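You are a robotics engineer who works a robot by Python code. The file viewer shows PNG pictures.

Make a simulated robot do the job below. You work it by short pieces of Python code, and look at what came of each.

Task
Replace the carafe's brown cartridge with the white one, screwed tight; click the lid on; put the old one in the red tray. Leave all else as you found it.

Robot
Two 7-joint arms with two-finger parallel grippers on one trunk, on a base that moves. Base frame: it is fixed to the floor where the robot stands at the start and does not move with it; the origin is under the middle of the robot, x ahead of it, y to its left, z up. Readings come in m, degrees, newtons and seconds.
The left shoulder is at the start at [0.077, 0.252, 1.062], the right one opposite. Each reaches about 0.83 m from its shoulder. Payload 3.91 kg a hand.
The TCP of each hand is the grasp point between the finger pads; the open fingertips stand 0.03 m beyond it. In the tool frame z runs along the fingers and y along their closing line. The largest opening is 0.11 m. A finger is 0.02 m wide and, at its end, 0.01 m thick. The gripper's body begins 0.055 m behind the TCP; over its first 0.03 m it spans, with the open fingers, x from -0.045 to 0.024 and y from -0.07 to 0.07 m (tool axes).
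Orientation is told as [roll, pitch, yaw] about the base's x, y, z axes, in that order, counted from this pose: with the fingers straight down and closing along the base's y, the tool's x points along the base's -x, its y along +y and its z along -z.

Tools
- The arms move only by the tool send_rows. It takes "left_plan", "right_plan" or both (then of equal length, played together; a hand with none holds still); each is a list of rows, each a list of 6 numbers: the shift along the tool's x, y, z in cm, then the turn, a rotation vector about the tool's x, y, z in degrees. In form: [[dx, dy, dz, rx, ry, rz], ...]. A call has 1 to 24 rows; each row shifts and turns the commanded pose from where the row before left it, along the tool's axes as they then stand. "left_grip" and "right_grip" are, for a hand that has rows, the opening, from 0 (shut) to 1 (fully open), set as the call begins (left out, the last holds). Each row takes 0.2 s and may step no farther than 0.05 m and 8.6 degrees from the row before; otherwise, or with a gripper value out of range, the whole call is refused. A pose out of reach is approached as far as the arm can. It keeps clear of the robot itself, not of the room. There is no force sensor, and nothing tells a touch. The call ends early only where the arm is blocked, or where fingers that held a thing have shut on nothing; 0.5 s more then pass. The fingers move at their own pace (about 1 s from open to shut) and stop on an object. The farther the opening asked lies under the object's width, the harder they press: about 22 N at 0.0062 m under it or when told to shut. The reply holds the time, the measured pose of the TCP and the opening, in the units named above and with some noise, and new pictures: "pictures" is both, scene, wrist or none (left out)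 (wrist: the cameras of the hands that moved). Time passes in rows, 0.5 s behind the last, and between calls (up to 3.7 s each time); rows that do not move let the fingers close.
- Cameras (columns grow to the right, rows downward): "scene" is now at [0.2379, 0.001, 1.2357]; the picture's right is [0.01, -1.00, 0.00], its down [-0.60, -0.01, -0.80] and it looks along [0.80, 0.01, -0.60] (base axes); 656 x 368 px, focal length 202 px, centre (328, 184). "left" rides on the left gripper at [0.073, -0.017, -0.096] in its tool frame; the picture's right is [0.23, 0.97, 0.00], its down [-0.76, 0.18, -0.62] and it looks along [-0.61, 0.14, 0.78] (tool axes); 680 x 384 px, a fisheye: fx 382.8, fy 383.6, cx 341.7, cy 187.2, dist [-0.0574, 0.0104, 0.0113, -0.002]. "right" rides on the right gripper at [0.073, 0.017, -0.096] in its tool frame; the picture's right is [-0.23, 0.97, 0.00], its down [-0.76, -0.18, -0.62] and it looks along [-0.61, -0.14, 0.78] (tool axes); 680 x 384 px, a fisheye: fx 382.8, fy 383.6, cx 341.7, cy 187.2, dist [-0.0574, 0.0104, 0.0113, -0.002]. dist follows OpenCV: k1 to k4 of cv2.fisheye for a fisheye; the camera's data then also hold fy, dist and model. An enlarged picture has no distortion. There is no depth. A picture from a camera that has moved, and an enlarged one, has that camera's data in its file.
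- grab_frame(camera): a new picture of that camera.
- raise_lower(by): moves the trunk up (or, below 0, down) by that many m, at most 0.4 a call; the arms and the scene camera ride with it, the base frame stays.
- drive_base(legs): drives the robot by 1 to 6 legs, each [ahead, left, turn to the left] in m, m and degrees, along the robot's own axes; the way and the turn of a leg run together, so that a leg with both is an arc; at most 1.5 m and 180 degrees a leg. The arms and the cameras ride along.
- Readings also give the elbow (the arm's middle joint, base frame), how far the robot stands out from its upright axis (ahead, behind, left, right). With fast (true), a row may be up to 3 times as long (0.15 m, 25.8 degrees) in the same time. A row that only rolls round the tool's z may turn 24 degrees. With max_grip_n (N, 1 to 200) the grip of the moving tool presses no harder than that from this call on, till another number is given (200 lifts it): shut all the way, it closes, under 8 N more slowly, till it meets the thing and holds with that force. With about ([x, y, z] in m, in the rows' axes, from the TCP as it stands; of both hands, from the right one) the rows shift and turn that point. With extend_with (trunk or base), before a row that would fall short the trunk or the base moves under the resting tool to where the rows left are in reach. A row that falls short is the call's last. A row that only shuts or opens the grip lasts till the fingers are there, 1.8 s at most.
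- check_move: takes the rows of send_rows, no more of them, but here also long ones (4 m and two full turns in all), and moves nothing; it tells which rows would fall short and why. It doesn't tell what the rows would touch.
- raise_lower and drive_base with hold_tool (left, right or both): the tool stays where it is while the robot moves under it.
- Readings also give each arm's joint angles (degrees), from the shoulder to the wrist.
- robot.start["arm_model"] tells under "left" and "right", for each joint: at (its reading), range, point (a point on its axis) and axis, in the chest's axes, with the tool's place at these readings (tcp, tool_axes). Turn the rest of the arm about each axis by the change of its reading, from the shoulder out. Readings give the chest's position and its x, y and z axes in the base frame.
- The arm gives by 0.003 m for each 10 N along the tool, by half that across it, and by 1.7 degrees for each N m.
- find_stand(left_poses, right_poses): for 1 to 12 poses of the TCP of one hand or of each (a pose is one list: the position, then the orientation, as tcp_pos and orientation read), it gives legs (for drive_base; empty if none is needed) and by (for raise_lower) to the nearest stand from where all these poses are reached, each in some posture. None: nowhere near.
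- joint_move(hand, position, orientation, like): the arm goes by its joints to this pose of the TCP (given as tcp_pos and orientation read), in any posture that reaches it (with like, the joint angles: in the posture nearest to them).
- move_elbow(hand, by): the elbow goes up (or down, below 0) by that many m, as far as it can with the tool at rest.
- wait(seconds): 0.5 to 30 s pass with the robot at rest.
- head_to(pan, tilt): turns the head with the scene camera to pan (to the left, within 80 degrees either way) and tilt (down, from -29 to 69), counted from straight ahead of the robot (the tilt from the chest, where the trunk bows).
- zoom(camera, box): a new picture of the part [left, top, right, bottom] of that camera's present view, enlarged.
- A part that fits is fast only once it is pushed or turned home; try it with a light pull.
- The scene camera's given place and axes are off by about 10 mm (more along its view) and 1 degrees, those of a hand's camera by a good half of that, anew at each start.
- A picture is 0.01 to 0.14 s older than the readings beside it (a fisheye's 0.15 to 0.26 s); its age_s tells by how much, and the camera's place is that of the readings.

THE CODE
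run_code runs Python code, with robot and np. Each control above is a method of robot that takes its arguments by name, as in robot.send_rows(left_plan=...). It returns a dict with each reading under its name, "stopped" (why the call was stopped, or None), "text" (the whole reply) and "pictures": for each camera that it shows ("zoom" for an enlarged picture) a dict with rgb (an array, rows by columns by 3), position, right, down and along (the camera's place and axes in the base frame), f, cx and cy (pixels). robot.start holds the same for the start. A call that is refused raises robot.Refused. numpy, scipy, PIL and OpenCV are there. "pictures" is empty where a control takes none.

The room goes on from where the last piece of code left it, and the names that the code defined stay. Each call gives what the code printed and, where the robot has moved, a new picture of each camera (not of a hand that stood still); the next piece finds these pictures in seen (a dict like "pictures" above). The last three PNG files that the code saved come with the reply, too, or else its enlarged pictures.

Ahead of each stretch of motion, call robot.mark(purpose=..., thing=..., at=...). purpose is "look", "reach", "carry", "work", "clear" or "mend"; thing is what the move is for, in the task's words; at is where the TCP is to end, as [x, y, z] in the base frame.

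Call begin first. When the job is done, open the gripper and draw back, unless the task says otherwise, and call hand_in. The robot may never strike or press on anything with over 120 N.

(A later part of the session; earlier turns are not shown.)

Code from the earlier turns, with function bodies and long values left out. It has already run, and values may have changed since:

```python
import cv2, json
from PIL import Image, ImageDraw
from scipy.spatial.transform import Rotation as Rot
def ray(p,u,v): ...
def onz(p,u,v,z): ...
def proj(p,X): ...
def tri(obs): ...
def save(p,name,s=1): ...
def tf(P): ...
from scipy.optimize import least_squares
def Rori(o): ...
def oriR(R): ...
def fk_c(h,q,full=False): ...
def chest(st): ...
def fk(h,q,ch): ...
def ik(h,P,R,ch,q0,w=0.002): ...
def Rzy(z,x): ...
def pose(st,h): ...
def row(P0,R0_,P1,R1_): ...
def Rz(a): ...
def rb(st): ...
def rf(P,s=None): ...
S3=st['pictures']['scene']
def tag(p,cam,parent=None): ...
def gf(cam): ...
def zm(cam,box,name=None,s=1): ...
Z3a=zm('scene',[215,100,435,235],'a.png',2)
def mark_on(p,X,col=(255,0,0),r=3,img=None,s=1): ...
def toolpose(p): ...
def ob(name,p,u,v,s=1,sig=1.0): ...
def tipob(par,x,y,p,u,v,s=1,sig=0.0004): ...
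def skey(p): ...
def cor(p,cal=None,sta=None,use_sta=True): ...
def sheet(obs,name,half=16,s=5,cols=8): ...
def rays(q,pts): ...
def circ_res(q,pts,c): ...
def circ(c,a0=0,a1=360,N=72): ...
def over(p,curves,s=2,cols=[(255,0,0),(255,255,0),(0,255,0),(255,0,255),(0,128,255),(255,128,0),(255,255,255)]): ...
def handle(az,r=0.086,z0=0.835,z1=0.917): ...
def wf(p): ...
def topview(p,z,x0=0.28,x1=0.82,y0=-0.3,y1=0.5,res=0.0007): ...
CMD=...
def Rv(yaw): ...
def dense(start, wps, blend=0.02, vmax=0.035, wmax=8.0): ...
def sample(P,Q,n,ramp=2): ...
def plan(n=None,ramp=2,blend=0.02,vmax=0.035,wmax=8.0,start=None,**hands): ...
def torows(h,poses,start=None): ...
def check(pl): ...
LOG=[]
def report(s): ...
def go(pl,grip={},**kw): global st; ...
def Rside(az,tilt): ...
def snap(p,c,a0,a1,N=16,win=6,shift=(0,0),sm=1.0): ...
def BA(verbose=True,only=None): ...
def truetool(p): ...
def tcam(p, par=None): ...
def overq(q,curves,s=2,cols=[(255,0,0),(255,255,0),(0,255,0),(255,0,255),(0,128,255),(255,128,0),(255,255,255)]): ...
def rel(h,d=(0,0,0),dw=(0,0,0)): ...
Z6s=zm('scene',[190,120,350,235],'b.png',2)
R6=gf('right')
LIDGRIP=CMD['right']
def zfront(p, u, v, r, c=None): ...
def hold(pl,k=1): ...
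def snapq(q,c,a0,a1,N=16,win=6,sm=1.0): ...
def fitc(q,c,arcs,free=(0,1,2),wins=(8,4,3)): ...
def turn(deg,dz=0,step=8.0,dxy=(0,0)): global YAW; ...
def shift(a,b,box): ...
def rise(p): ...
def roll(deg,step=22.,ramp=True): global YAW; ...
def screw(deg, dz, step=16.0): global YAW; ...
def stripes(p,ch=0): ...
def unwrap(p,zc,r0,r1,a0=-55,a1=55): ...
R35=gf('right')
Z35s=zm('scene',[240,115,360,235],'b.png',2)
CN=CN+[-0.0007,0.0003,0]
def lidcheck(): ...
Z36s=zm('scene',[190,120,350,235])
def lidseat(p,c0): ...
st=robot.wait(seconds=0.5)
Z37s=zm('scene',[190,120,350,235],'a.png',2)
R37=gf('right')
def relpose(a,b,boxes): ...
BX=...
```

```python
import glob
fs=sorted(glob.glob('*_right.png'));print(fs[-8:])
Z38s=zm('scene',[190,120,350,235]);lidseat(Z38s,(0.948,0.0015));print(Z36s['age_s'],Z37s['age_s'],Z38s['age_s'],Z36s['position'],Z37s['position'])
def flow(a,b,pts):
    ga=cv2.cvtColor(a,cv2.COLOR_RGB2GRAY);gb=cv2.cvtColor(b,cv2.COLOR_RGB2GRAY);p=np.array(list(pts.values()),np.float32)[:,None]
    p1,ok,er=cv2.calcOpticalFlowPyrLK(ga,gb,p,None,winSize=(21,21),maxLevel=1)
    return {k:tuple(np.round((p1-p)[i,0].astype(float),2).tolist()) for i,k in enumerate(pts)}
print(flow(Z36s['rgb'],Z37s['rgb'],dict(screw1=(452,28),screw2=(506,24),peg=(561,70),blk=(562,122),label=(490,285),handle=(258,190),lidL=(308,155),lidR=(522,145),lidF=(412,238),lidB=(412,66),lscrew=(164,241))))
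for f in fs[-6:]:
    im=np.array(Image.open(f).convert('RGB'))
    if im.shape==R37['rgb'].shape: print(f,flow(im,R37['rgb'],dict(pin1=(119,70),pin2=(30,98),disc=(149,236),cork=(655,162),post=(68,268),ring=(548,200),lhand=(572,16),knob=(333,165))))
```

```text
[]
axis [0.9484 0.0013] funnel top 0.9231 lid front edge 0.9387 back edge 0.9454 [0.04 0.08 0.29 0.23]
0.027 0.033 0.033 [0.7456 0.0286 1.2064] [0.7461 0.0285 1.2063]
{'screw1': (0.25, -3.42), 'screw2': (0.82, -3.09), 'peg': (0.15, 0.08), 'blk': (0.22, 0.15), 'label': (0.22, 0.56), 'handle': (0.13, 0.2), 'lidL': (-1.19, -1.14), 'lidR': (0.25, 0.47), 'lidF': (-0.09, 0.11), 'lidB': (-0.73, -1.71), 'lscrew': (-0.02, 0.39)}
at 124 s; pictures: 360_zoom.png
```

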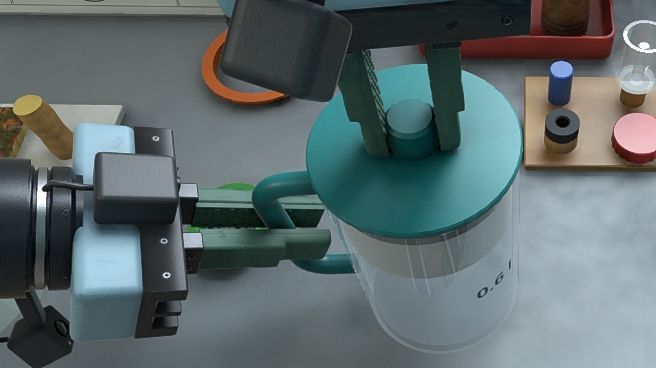

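```python
st=robot.wait(seconds=0.5); report(st); lidcheck()
R38=gf('right');print(relpose(R6,R38,BX),relpose(R35,R38,BX),relpose(R37,R38,BX))
Z38s=zm('scene',[190,120,350,235]);lidseat(Z38s,(0.948,0.0015));print(fitc(cor(Z38s),[0.9486,0.0014,0.943,0.0555],[(-125,-60),(20,65)],wins=(4,2,2)))
zm('scene',[255,140,345,205],'a.png',2);
```

```text
left tcp [0.9755 0.0914 0.8686] err mm [-0.6 -1.2 -0.4] rot err [0.  0.3 0.1] w 0.0137 q [75.9, 72.2, -61.8, 137.0, 84.1, -29.5, -16.8] elbow [0.175 0.561 0.984]
right tcp [0.9469 0.0026 0.9758] err mm [-1.1  0.7 -2. ] rot err [ 0.1  0.1 -0.3] w 0.0249 q [135.3, 5.3, -86.3, 98.5, -76.2, 92.8, -93.8] elbow [ 0.402 -0.255  1.144]
t 124.8 stopped None chest [0.6025, 0.091, 1.0754]
lid in hand [ 0.0013 -0.0004  0.0325  0.0555] 0.2840603254262244 lid z 0.9433400982509054 seated was 0.9425795152606721
(array([-4.82,  1.66,  1.37]), array([ 0.23, -0.23, -0.14]), 64, np.float64(0.23)) (array([ -0.47,  -0.58, -10.21]), array([ 0.07, -0.07,  0.03]), 62, np.float64(0.32)) (array([-0.48,  0.14,  1.93]), array([0.09, 0.1 , 0.12]), 66, np.float64(0.15))
axis [0.9484 0.0013] funnel top 0.9232 lid front edge 0.9385 back edge 0.9449 [0.06 0.03 0.2  0.18]
(array([0.9478, 0.0017, 0.9441, 0.0555]), 0.20553607361902257)
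at 125 s; pictures: scene, a.png
```

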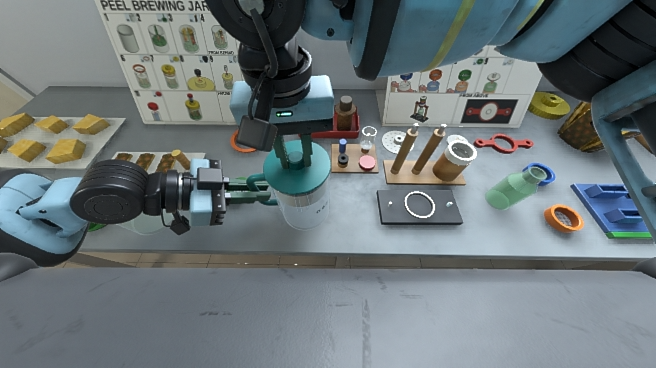

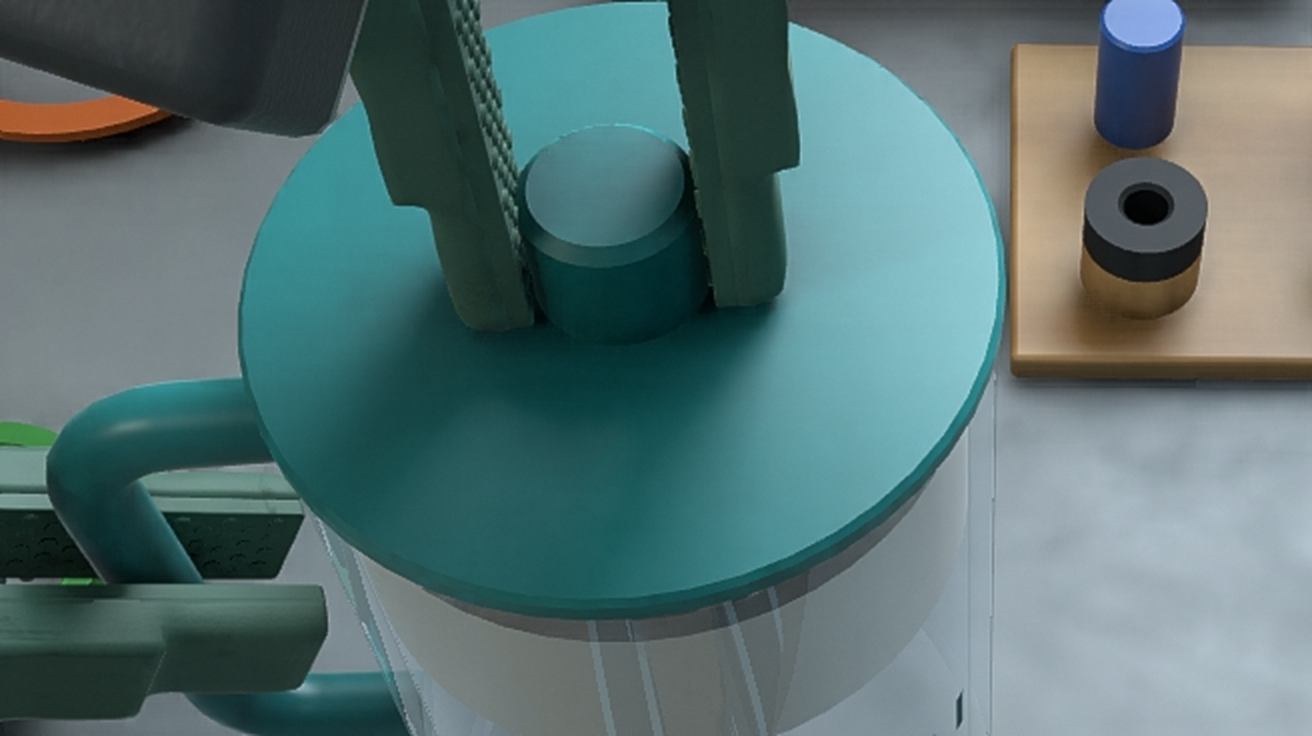

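```python
robot.mark(purpose='work',thing='lid',at=[float(CN[0]),float(CN[1]),0.975])
go({'right':[(CN+[0,0,z],Rv(8)) for z in [0.9795,0.982,0.9845,0.986]]})
st=robot.wait(seconds=0.5)
R39=gf('right');print('cmd',(0.986-0.9778)*1000,relpose(R38,R39,BX),relpose(R37,R39,BX),relpose(R35,R39,BX))
Z39s=zm('scene',[190,120,350,235],'a.png',2);print(fitc(cor(Z39s),[0.948,0.0016,0.952,0.0555],[(-125,-60),(20,65)],wins=(4,2,2)))
print(fitc(cor(Z39s),[0.948,0.0015,0.885,0.0503],[(110,225)],free=(0,1),wins=(4,2,2)));lidcheck()
```

```text
left tcp [0.9755 0.0914 0.8685] err mm [-0.6 -1.2 -0.5] rot err [0.2 0.4 0.1] w 0.0137 q [75.9, 72.2, -61.8, 137.0, 84.1, -29.5, -16.7] elbow [0.175 0.561 0.984]
right tcp [0.9468 0.001  0.9849] err mm [-1.2 -0.9 -1.1] rot err [ 0.1  0.2 -0.3] w 0.0249 q [136.0, 5.2, -85.5, 97.8, -75.4, 93.6, -94.1] elbow [ 0.399 -0.255  1.149]
t 126.0 stopped None chest [0.6024, 0.0911, 1.0754]
cmd 8.199999999999985 (array([0.14, 0.73, 8.86]), array([-0.06, -0.01, -0.02]), 66, np.float64(0.34)) (array([-0.07,  0.93, 10.89]), array([0.03, 0.15, 0.11]), 66, np.float64(0.3)) (array([ 0.08,  0.08, -1.31]), array([ 0.03, -0.02, -0.01]), 62, np.float64(0.14))
(array([0.948 , 0.0018, 0.9531, 0.0555]), 0.1959974642565918)
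(array([0.9484, 0.0013, 0.885 , 0.0503]), 0.02508511142111135)
lid in hand [ 0.0012 -0.0004  0.0324  0.0555] 0.450843823878551 lid z 0.9526907711218932 seated was 0.9425795152606721
at 127 s; pictures: scene, right, a.png
```

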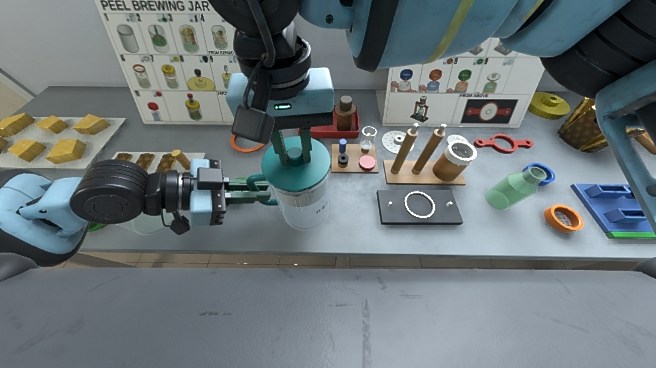

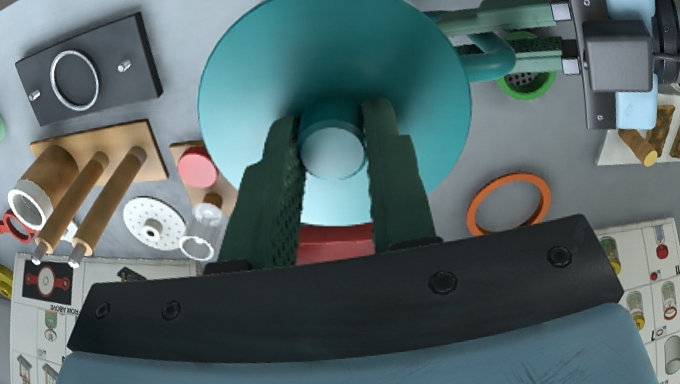

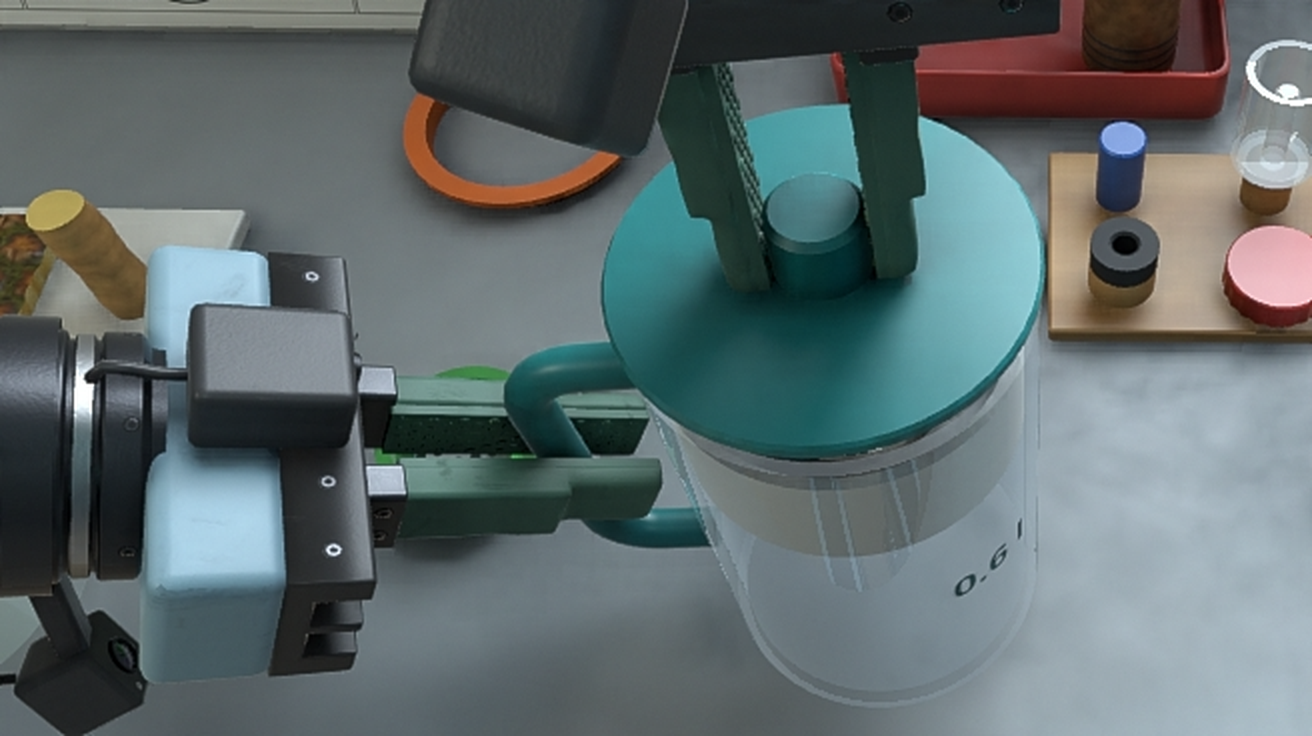

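```python
CN=CN+[0.0004,-0.0003,0]
go({'right':[(CN+[0,0,z],Rv(8)) for z in [0.992,0.996,0.992,0.987,0.9835,0.9805,0.9775,0.9745,0.9715,0.9685,0.966,0.966,0.966]]})
Z40s=zm('scene',[190,120,350,235]);lidseat(Z40s,(0.948,0.0015));lidcheck();R40=gf('right');print(relpose(R39,R40,BX),relpose(R37,R40,BX))
print(fitc(cor(Z40s),[0.948,0.0016,0.9425,0.0555],[(-125,-60),(20,65)],wins=(4,2,2)))
```

```text
left tcp [0.9754 0.0915 0.8685] err mm [-0.7 -1.1 -0.5] rot err [0.2 0.4 0.1] w 0.0137 q [75.9, 72.2, -61.9, 136.9, 84.2, -29.5, -16.9] elbow [0.175 0.561 0.984]
right tcp [0.9469 0.0013 0.9744] err mm [-1.5 -0.3  8.4] rot err [-0.1 -0.2 -0.4] w 0.0249 q [134.8, 5.3, -86.2, 98.5, -76.8, 92.9, -93.8] elbow [ 0.404 -0.255  1.141]
t 129.2 stopped None chest [0.6024, 0.0907, 1.0767]
axis [0.9483 0.0013] funnel top 0.9231 lid front edge 0.9376 back edge 0.9439 [0.01 0.13 0.28 0.25]
lid in hand [ 0.0013 -0.0004  0.0324  0.0555] 0.24072222791072082 lid z 0.9419662919092231 seated was 0.9425795152606721
(array([  0.32,  -0.86, -10.45]), array([ 0.03, -0.12, -0.03]), 66, np.float64(0.28)) (array([ 0.28, -0.1 , -0.05]), array([0.04, 0.06, 0.09]), 66, np.float64(0.09))
(array([0.9481, 0.0014, 0.9423, 0.0555]), 0.3250866311801265)
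at 129 s; pictures: scene, right, 374_zoom.png
```

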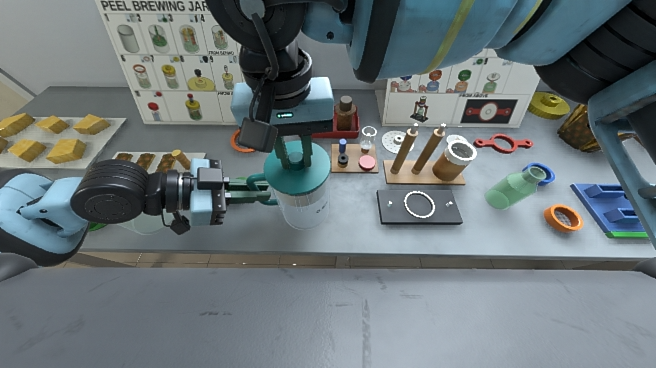

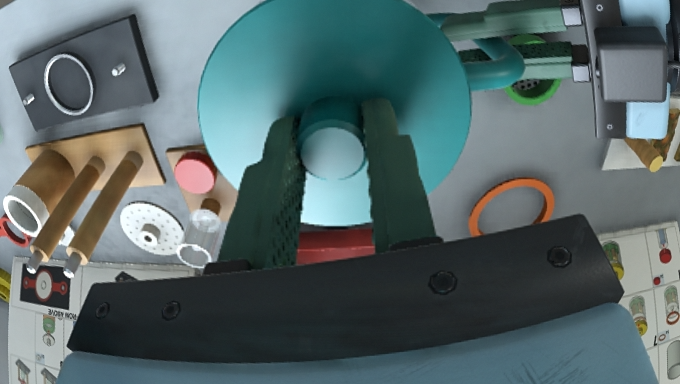

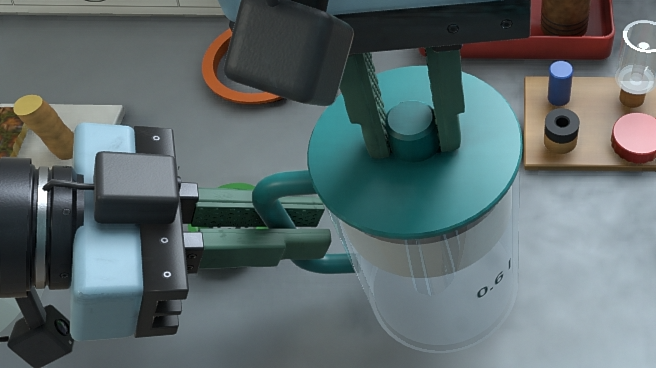

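```python
go({'right':[(CN+[0,0,z],Rv(8)) for z in [0.9705,0.974,0.9755,0.9765]]})
for i in range(3):
    st=robot.wait(seconds=0.5)
    Zs=zm('scene',[190,120,350,235]);lidseat(Zs,(0.948,0.0015));Rr=gf('right');print('  ',st['t'],st['right_tcp_pos'],st['right_joint angles'],st['left_tcp_pos'],relpose(R40,Rr,BX))
    print('  ',flow(Z40s['rgb'],Zs['rgb'],dict(screw1=(452,28),screw2=(506,24),peg=(561,70),label=(490,285),handle=(258,190),lidL=(308,155),lidB=(412,66),lscrew=(164,241))))
save(Zs,'a.png',2)
```

```text
left tcp [0.9754 0.0915 0.8685] err mm [-0.7 -1.1 -0.5] rot err [0.2 0.4 0.1] w 0.0137 q [76.0, 72.3, -61.8, 137.1, 84.1, -29.6, -16.6] elbow [0.176 0.561 0.983]
right tcp [0.9469 0.0013 0.9745] err mm [-1.5 -0.3 -2. ] rot err [-0.  -0.1 -0.3] w 0.0249 q [136.0, 5.4, -87.2, 98.5, -75.8, 91.8, -94.0] elbow [ 0.403 -0.254  1.147]
t 130.1 stopped None chest [0.6035, 0.0895, 1.0753]
axis [0.9485 0.0014] funnel top 0.9230 lid front edge 0.9376 back edge 0.9439 [0.17 0.05 0.25 0.25]
   130.6 [0.947, 0.0013, 0.9745] [136.1, 5.4, -87.2, 98.5, -75.8, 91.8, -94.0] [0.9754, 0.0915, 0.8685] (array([-0.14, -0.15, -0.15]), array([ 0.04, -0.02,  0.04]), 68, np.float64(0.15))
   {'screw1': (0.14, -1.0), 'screw2': (0.78, -0.82), 'peg': (0.29, -0.37), 'label': (0.24, 0.39), 'handle': (-0.59, 0.17), 'lidL': (-0.36, 0.32), 'lidB': (0.1, -0.38), 'lscrew': (-1.04, 0.32)}
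axis [0.9485 0.0014] funnel top 0.9230 lid front edge 0.9376 back edge 0.9438 [0.07 0.04 0.29 0.25]
   131.1 [0.947, 0.0013, 0.9745] [136.0, 5.4, -87.2, 98.5, -75.8, 91.8, -94.0] [0.9755, 0.0915, 0.8685] (array([-0.22, -0.2 , -0.25]), array([ 0.03, -0.03,  0.04]), 68, np.float64(0.22))
   {'screw1': (0.21, -0.93), 'screw2': (0.71, -0.73), 'peg': (0.27, -0.35), 'label': (0.22, 0.4), 'handle': (-0.6, 0.16), 'lidL': (-0.35, 0.35), 'lidB': (0.08, -0.36), 'lscrew': (-1.06, 0.31)}
axis [0.9485 0.0014] funnel top 0.9231 lid front edge 0.9375 back edge 0.9438 [0.22 0.04 0.3  0.25]
   131.6 [0.947, 0.0013, 0.9745] [136.0, 5.4, -87.2, 98.5, -75.8, 91.8, -94.0] [0.9755, 0.0915, 0.8685] (array([ 0.11, -0.03,  0.01]), array([0.04, 0.04, 0.01]), 68, np.float64(0.06))
   {'screw1': (0.16, -0.9), 'screw2': (0.65, -0.6), 'peg': (0.27, -0.34), 'label': (0.21, 0.39), 'handle': (-0.59, 0.17), 'lidL': (-0.35, 0.31), 'lidB': (0.09, -0.36), 'lscrew': (-1.05, 0.3)}
at 132 s; pictures: scene, a.png
```

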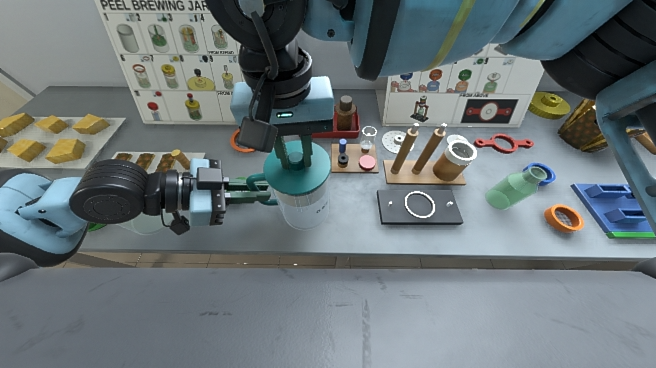

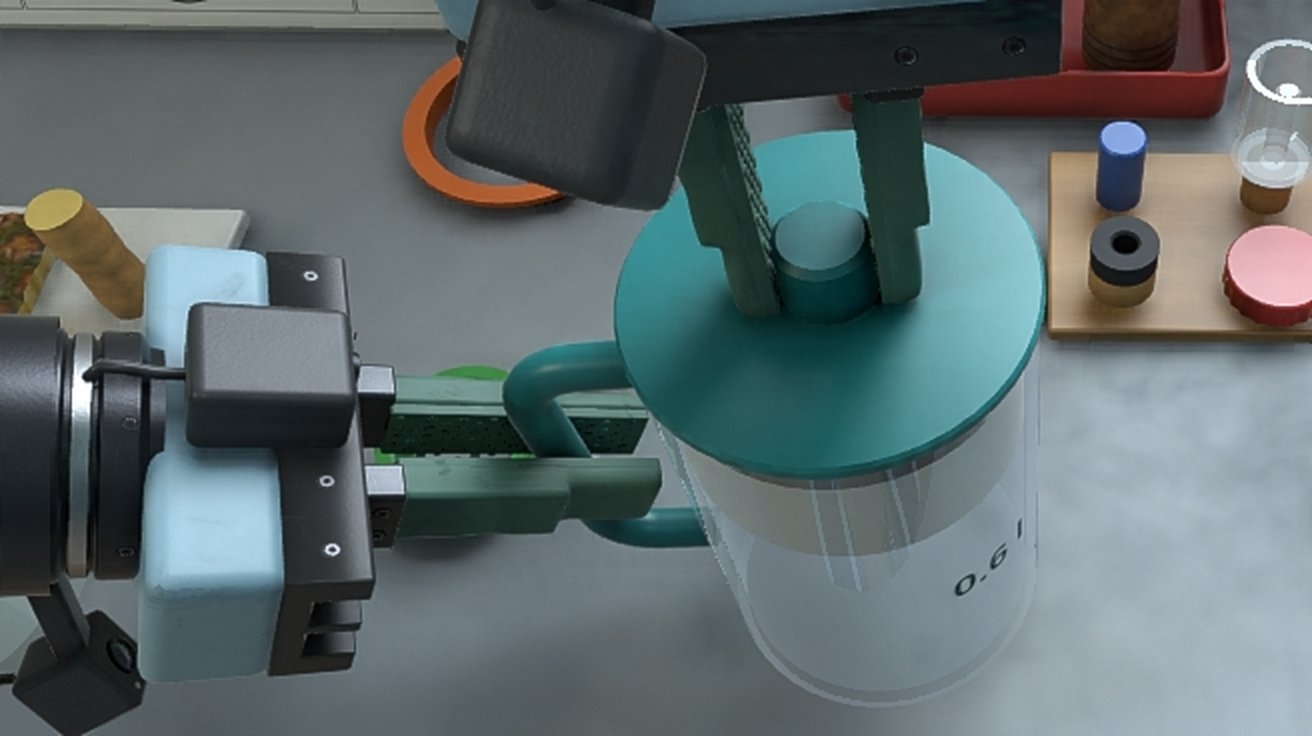

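```python
robot.mark(purpose='clear',thing='lid',at=[float(x) for x in wf([0.38,-0.17,1.06])])
go({'right':[CMD['right']]},grip={'right':0.55})
st=robot.wait(seconds=0.5);report(st)
R41=gf('right');print(relpose(Rr,R41,BX));lidcheck()
Z41s=zm('scene',[190,120,350,235],'a.png',2);lidseat(Z41s,(0.948,0.0015))
print(flow(Zs['rgb'],Z41s['rgb'],dict(screw1=(452,28),screw2=(506,24),peg=(561,70),label=(490,285),handle=(258,190),lidL=(308,155),lidB=(412,66),lscrew=(164,241))))
```

```text
left tcp [0.9755 0.0915 0.8685] err mm [-0.6 -1.1 -0.5] rot err [0.2 0.4 0.1] w 0.0137 q [76.0, 72.3, -61.8, 137.1, 84.1, -29.6, -16.7] elbow [0.176 0.561 0.983]
right tcp [0.9476 0.0013 0.9756] err mm [-0.8 -0.3 -0.9] rot err [-0.  -0.1 -0.4] w 0.0609 q [136.1, 5.4, -87.1, 98.4, -75.7, 91.9, -94.0] elbow [ 0.403 -0.254  1.147]
t 132.4 stopped None chest [0.6036, 0.0895, 1.0754]
left tcp [0.9755 0.0915 0.8685] err mm [-0.6 -1.1 -0.5] rot err [0.2 0.4 0.1] w 0.0137 q [76.0, 72.3, -61.8, 137.1, 84.1, -29.6, -16.7] elbow [0.176 0.561 0.983]
right tcp [0.9475 0.0014 0.9754] err mm [-0.9 -0.2 -1.1] rot err [-0.  -0.1 -0.3] w 0.0609 q [136.1, 5.4, -87.1, 98.4, -75.7, 91.9, -94.0] elbow [ 0.403 -0.254  1.147]
t 132.9 stopped None chest [0.6036, 0.0895, 1.0754]
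(array([0.22, 0.17, 1.13]), array([-0.02,  0.02, -0.01]), 66, np.float64(0.14))
lid in hand [ 0.0014 -0.0004  0.0334  0.0555] 0.2143883533716011 lid z 0.9420344459525928 seated was 0.9425795152606721
axis [0.9484 0.0014] funnel top 0.9231 lid front edge 0.9375 back edge 0.9446 [0.19 0.12 0.28 0.66]
{'screw1': (-15.13, 7.04), 'screw2': (-2.13, -0.64), 'peg': (-0.0, -0.0), 'label': (-0.01, -0.03), 'handle': (0.02, -0.01), 'lidL': (0.63, -9.88), 'lidB': (-0.42, 0.04), 'lscrew': (0.04, -0.02)}
at 133 s; pictures: scene, right, a.png
```

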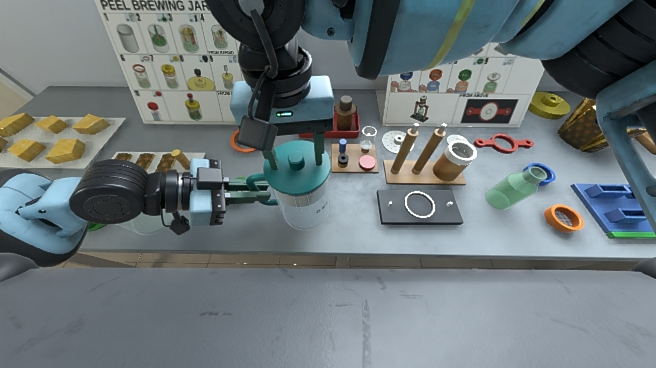

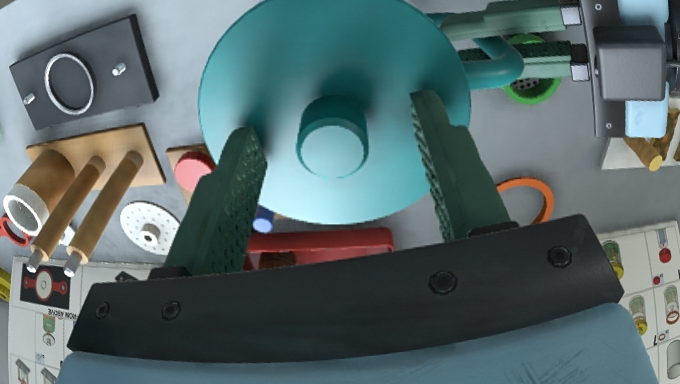

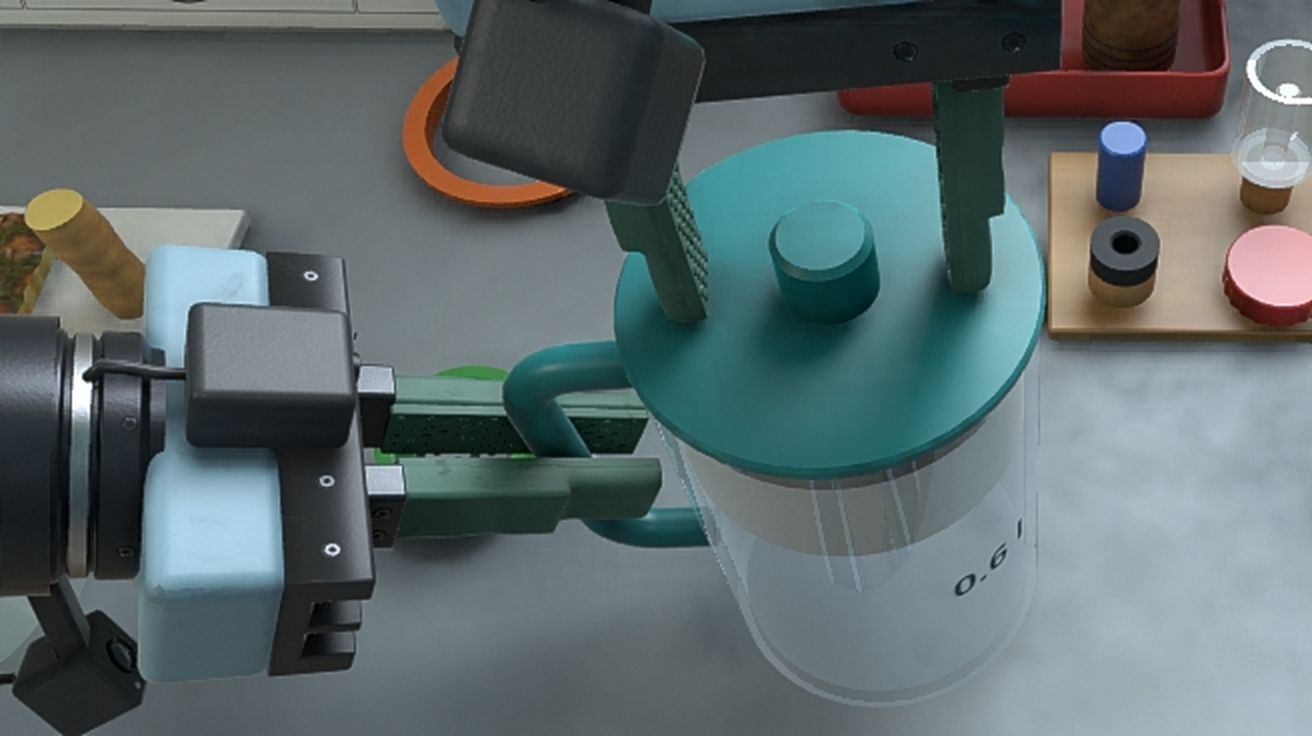

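```python
l1=rel('left',(0,0,-0.058)); l2=(wf([0.41,0.25,0.99]),l1[1])
pl=plan(left=[l1,l2],right=[(CN+[0,0,1.02],Rv(8)),(wf([0.39,-0.14,1.05]),Rv(0))],vmax=0.028,blend=0.015)
r=robot.check_move(**{h+'_plan':torows(h,ps) for h,ps in pl.items()});print(r['text']);assert 'every row' in r['text']
robot.mark(purpose='clear',thing='carafe',at=[float(x) for x in wf([0.39,-0.14,1.05])])
go({'left':[CMD['left']]},grip={'left':0.42})
go(pl,grip={'right':1.0}); st=robot.wait(seconds=0.5)
Z42s=zm('scene',[215,85,435,235],'a.png',2)
Z43s=zm('scene',[190,120,350,235]);lidseat(Z43s,(0.948,0.0015))
Z42l=zm('left',[150,0,520,240],'b.png',1.3)
S5=gf('scene');save(np.vstack([S3['rgb'][80:260],S5['rgb'][80:260]]),'c.png',2)
```

```text
every row is in reach
left tcp [0.9754 0.0915 0.8685] err mm [-0.7 -1.1 -0.5] rot err [-0.2 -0.1  0.1] w 0.0457 q [75.8, 72.3, -61.8, 137.2, 83.6, -29.2, -16.7] elbow [0.175 0.561 0.983]
right tcp [0.9474 0.0014 0.9754] err mm [-1.  -0.2 -1.1] rot err [-0.  -0.1 -0.3] w 0.0609 q [136.1, 5.4, -87.1, 98.5, -75.7, 91.9, -94.0] elbow [ 0.403 -0.254  1.147]
t 133.8 stopped None chest [0.6035, 0.0894, 1.0754]
left tcp [1.0237 0.1809 0.991 ] err mm [-0.3  0.3  1. ] rot err [-0.1 -0.1  0.3] w 0.0457 q [82.4, 90.6, -46.6, 131.9, 130.4, -42.2, -44.7] elbow [0.105 0.583 1.07 ]
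right tcp [ 0.8508 -0.1693  1.0495] err mm [-0.3  0.2 -0.5] rot err [0.2 0.  0. ] w 0.1096 q [141.2, 38.4, -78.7, 119.4, -64.9, 101.8, -94.8] elbow [ 0.338 -0.438  1.163]
t 136.4 stopped None chest [0.6023, 0.0892, 1.0773]
axis [0.9484 0.0013] funnel top 0.9232 lid front edge 0.9429 back edge 0.9437 [0.04 0.15 0.19 0.17]
at 137 s; pictures: scene, right, left, a.png, b.png, c.png
```

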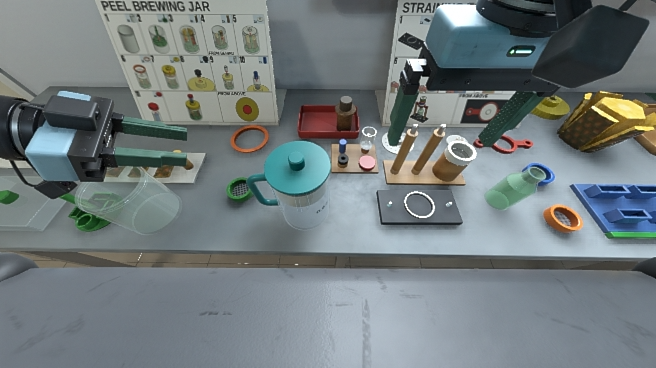

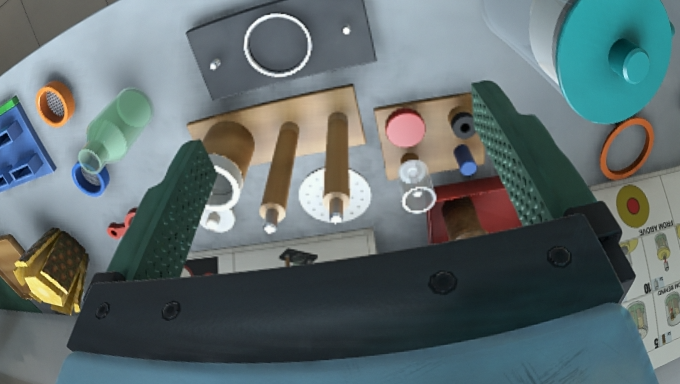

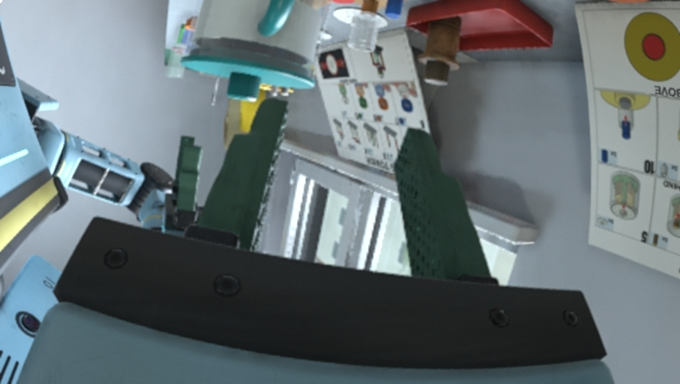

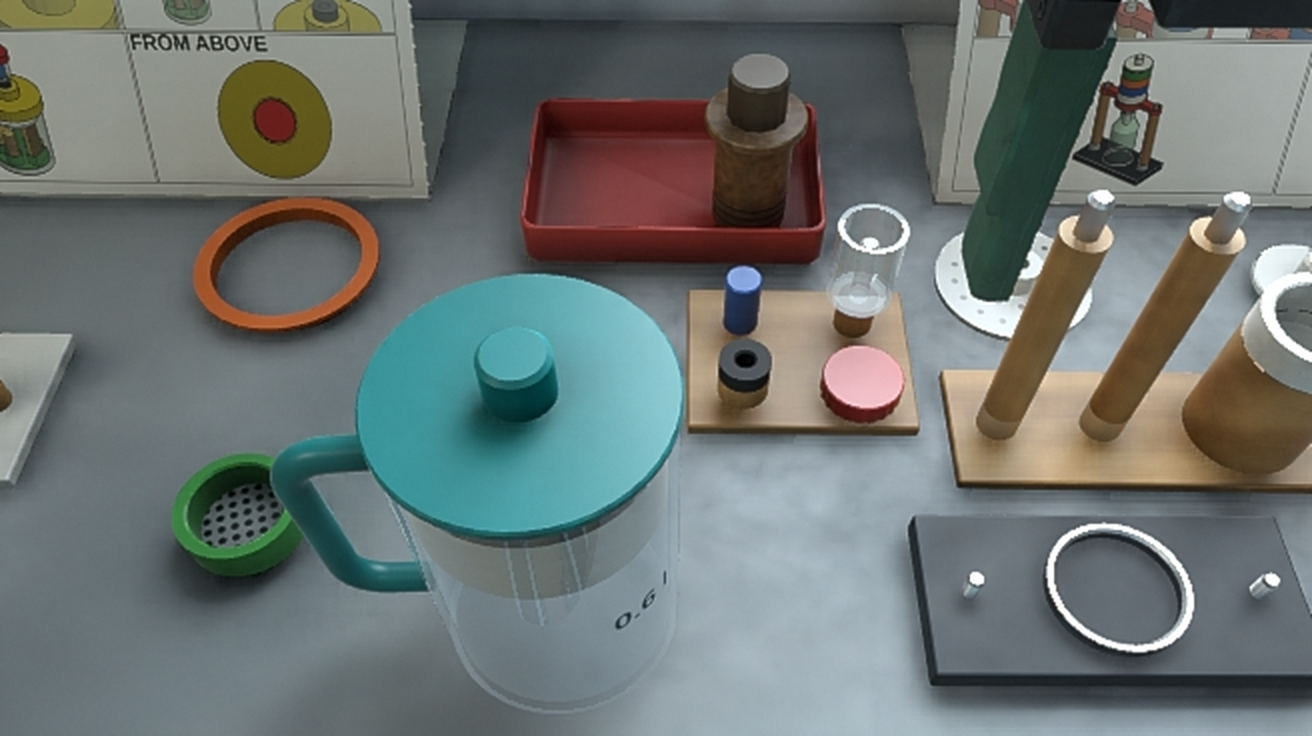

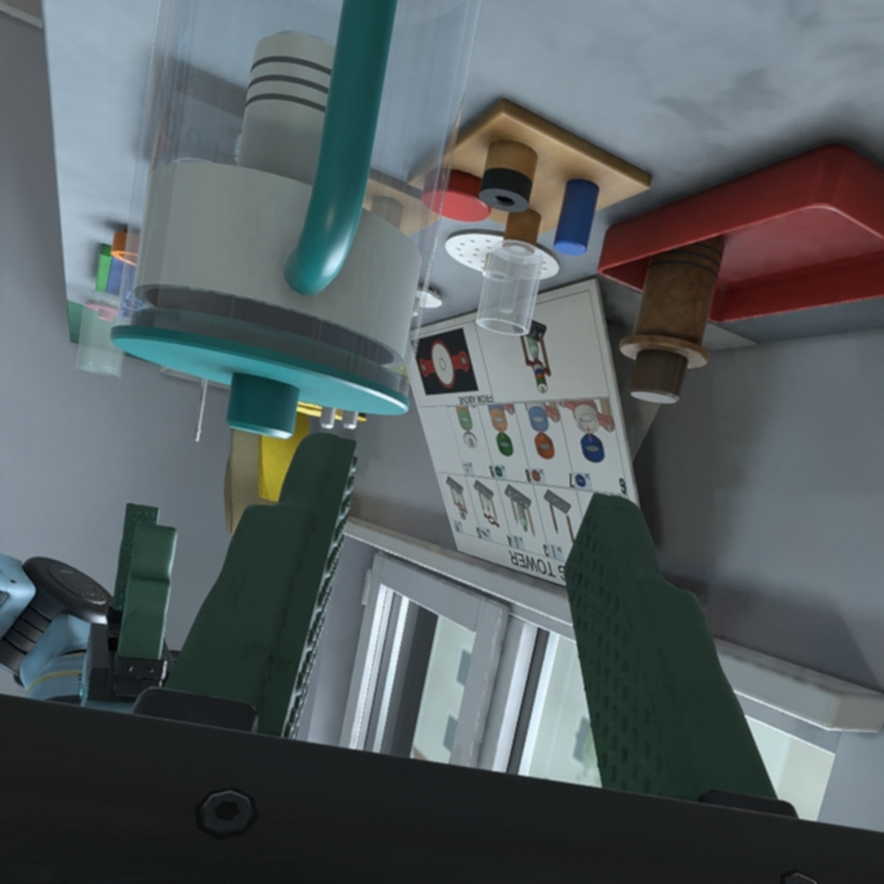

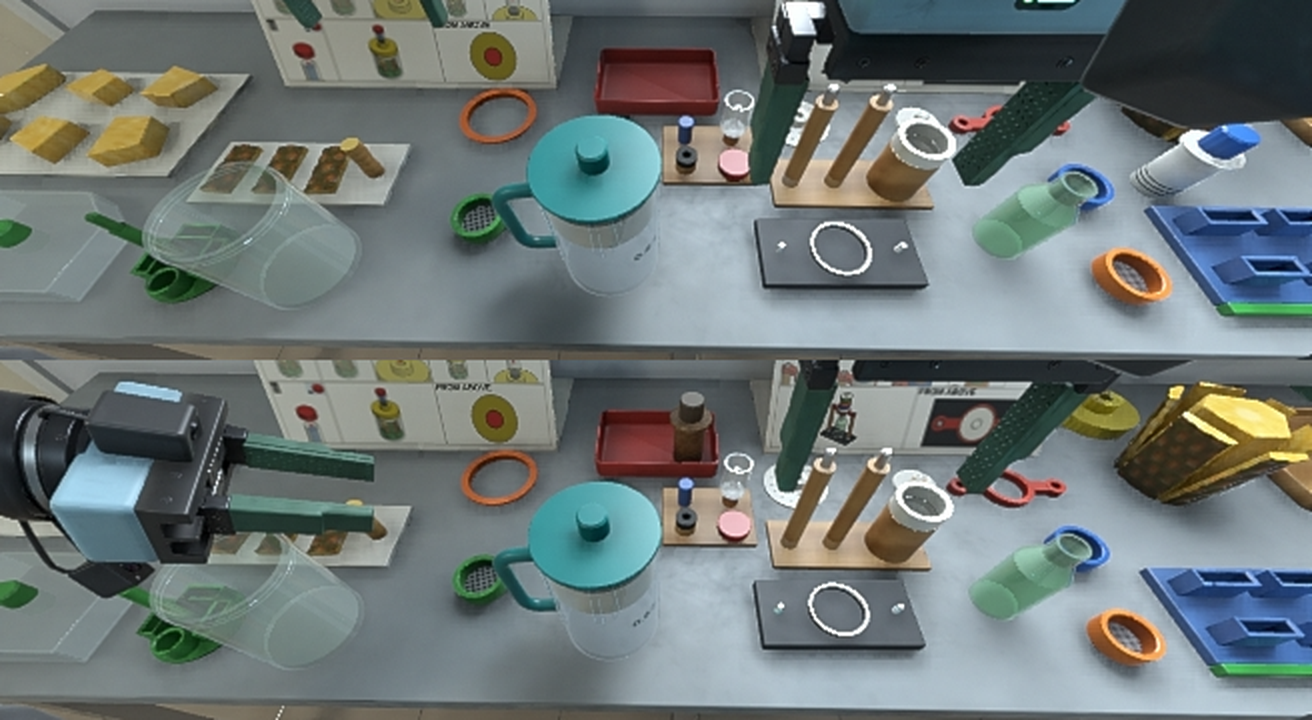

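Request:
hand_in()

```text
Handed in.
```

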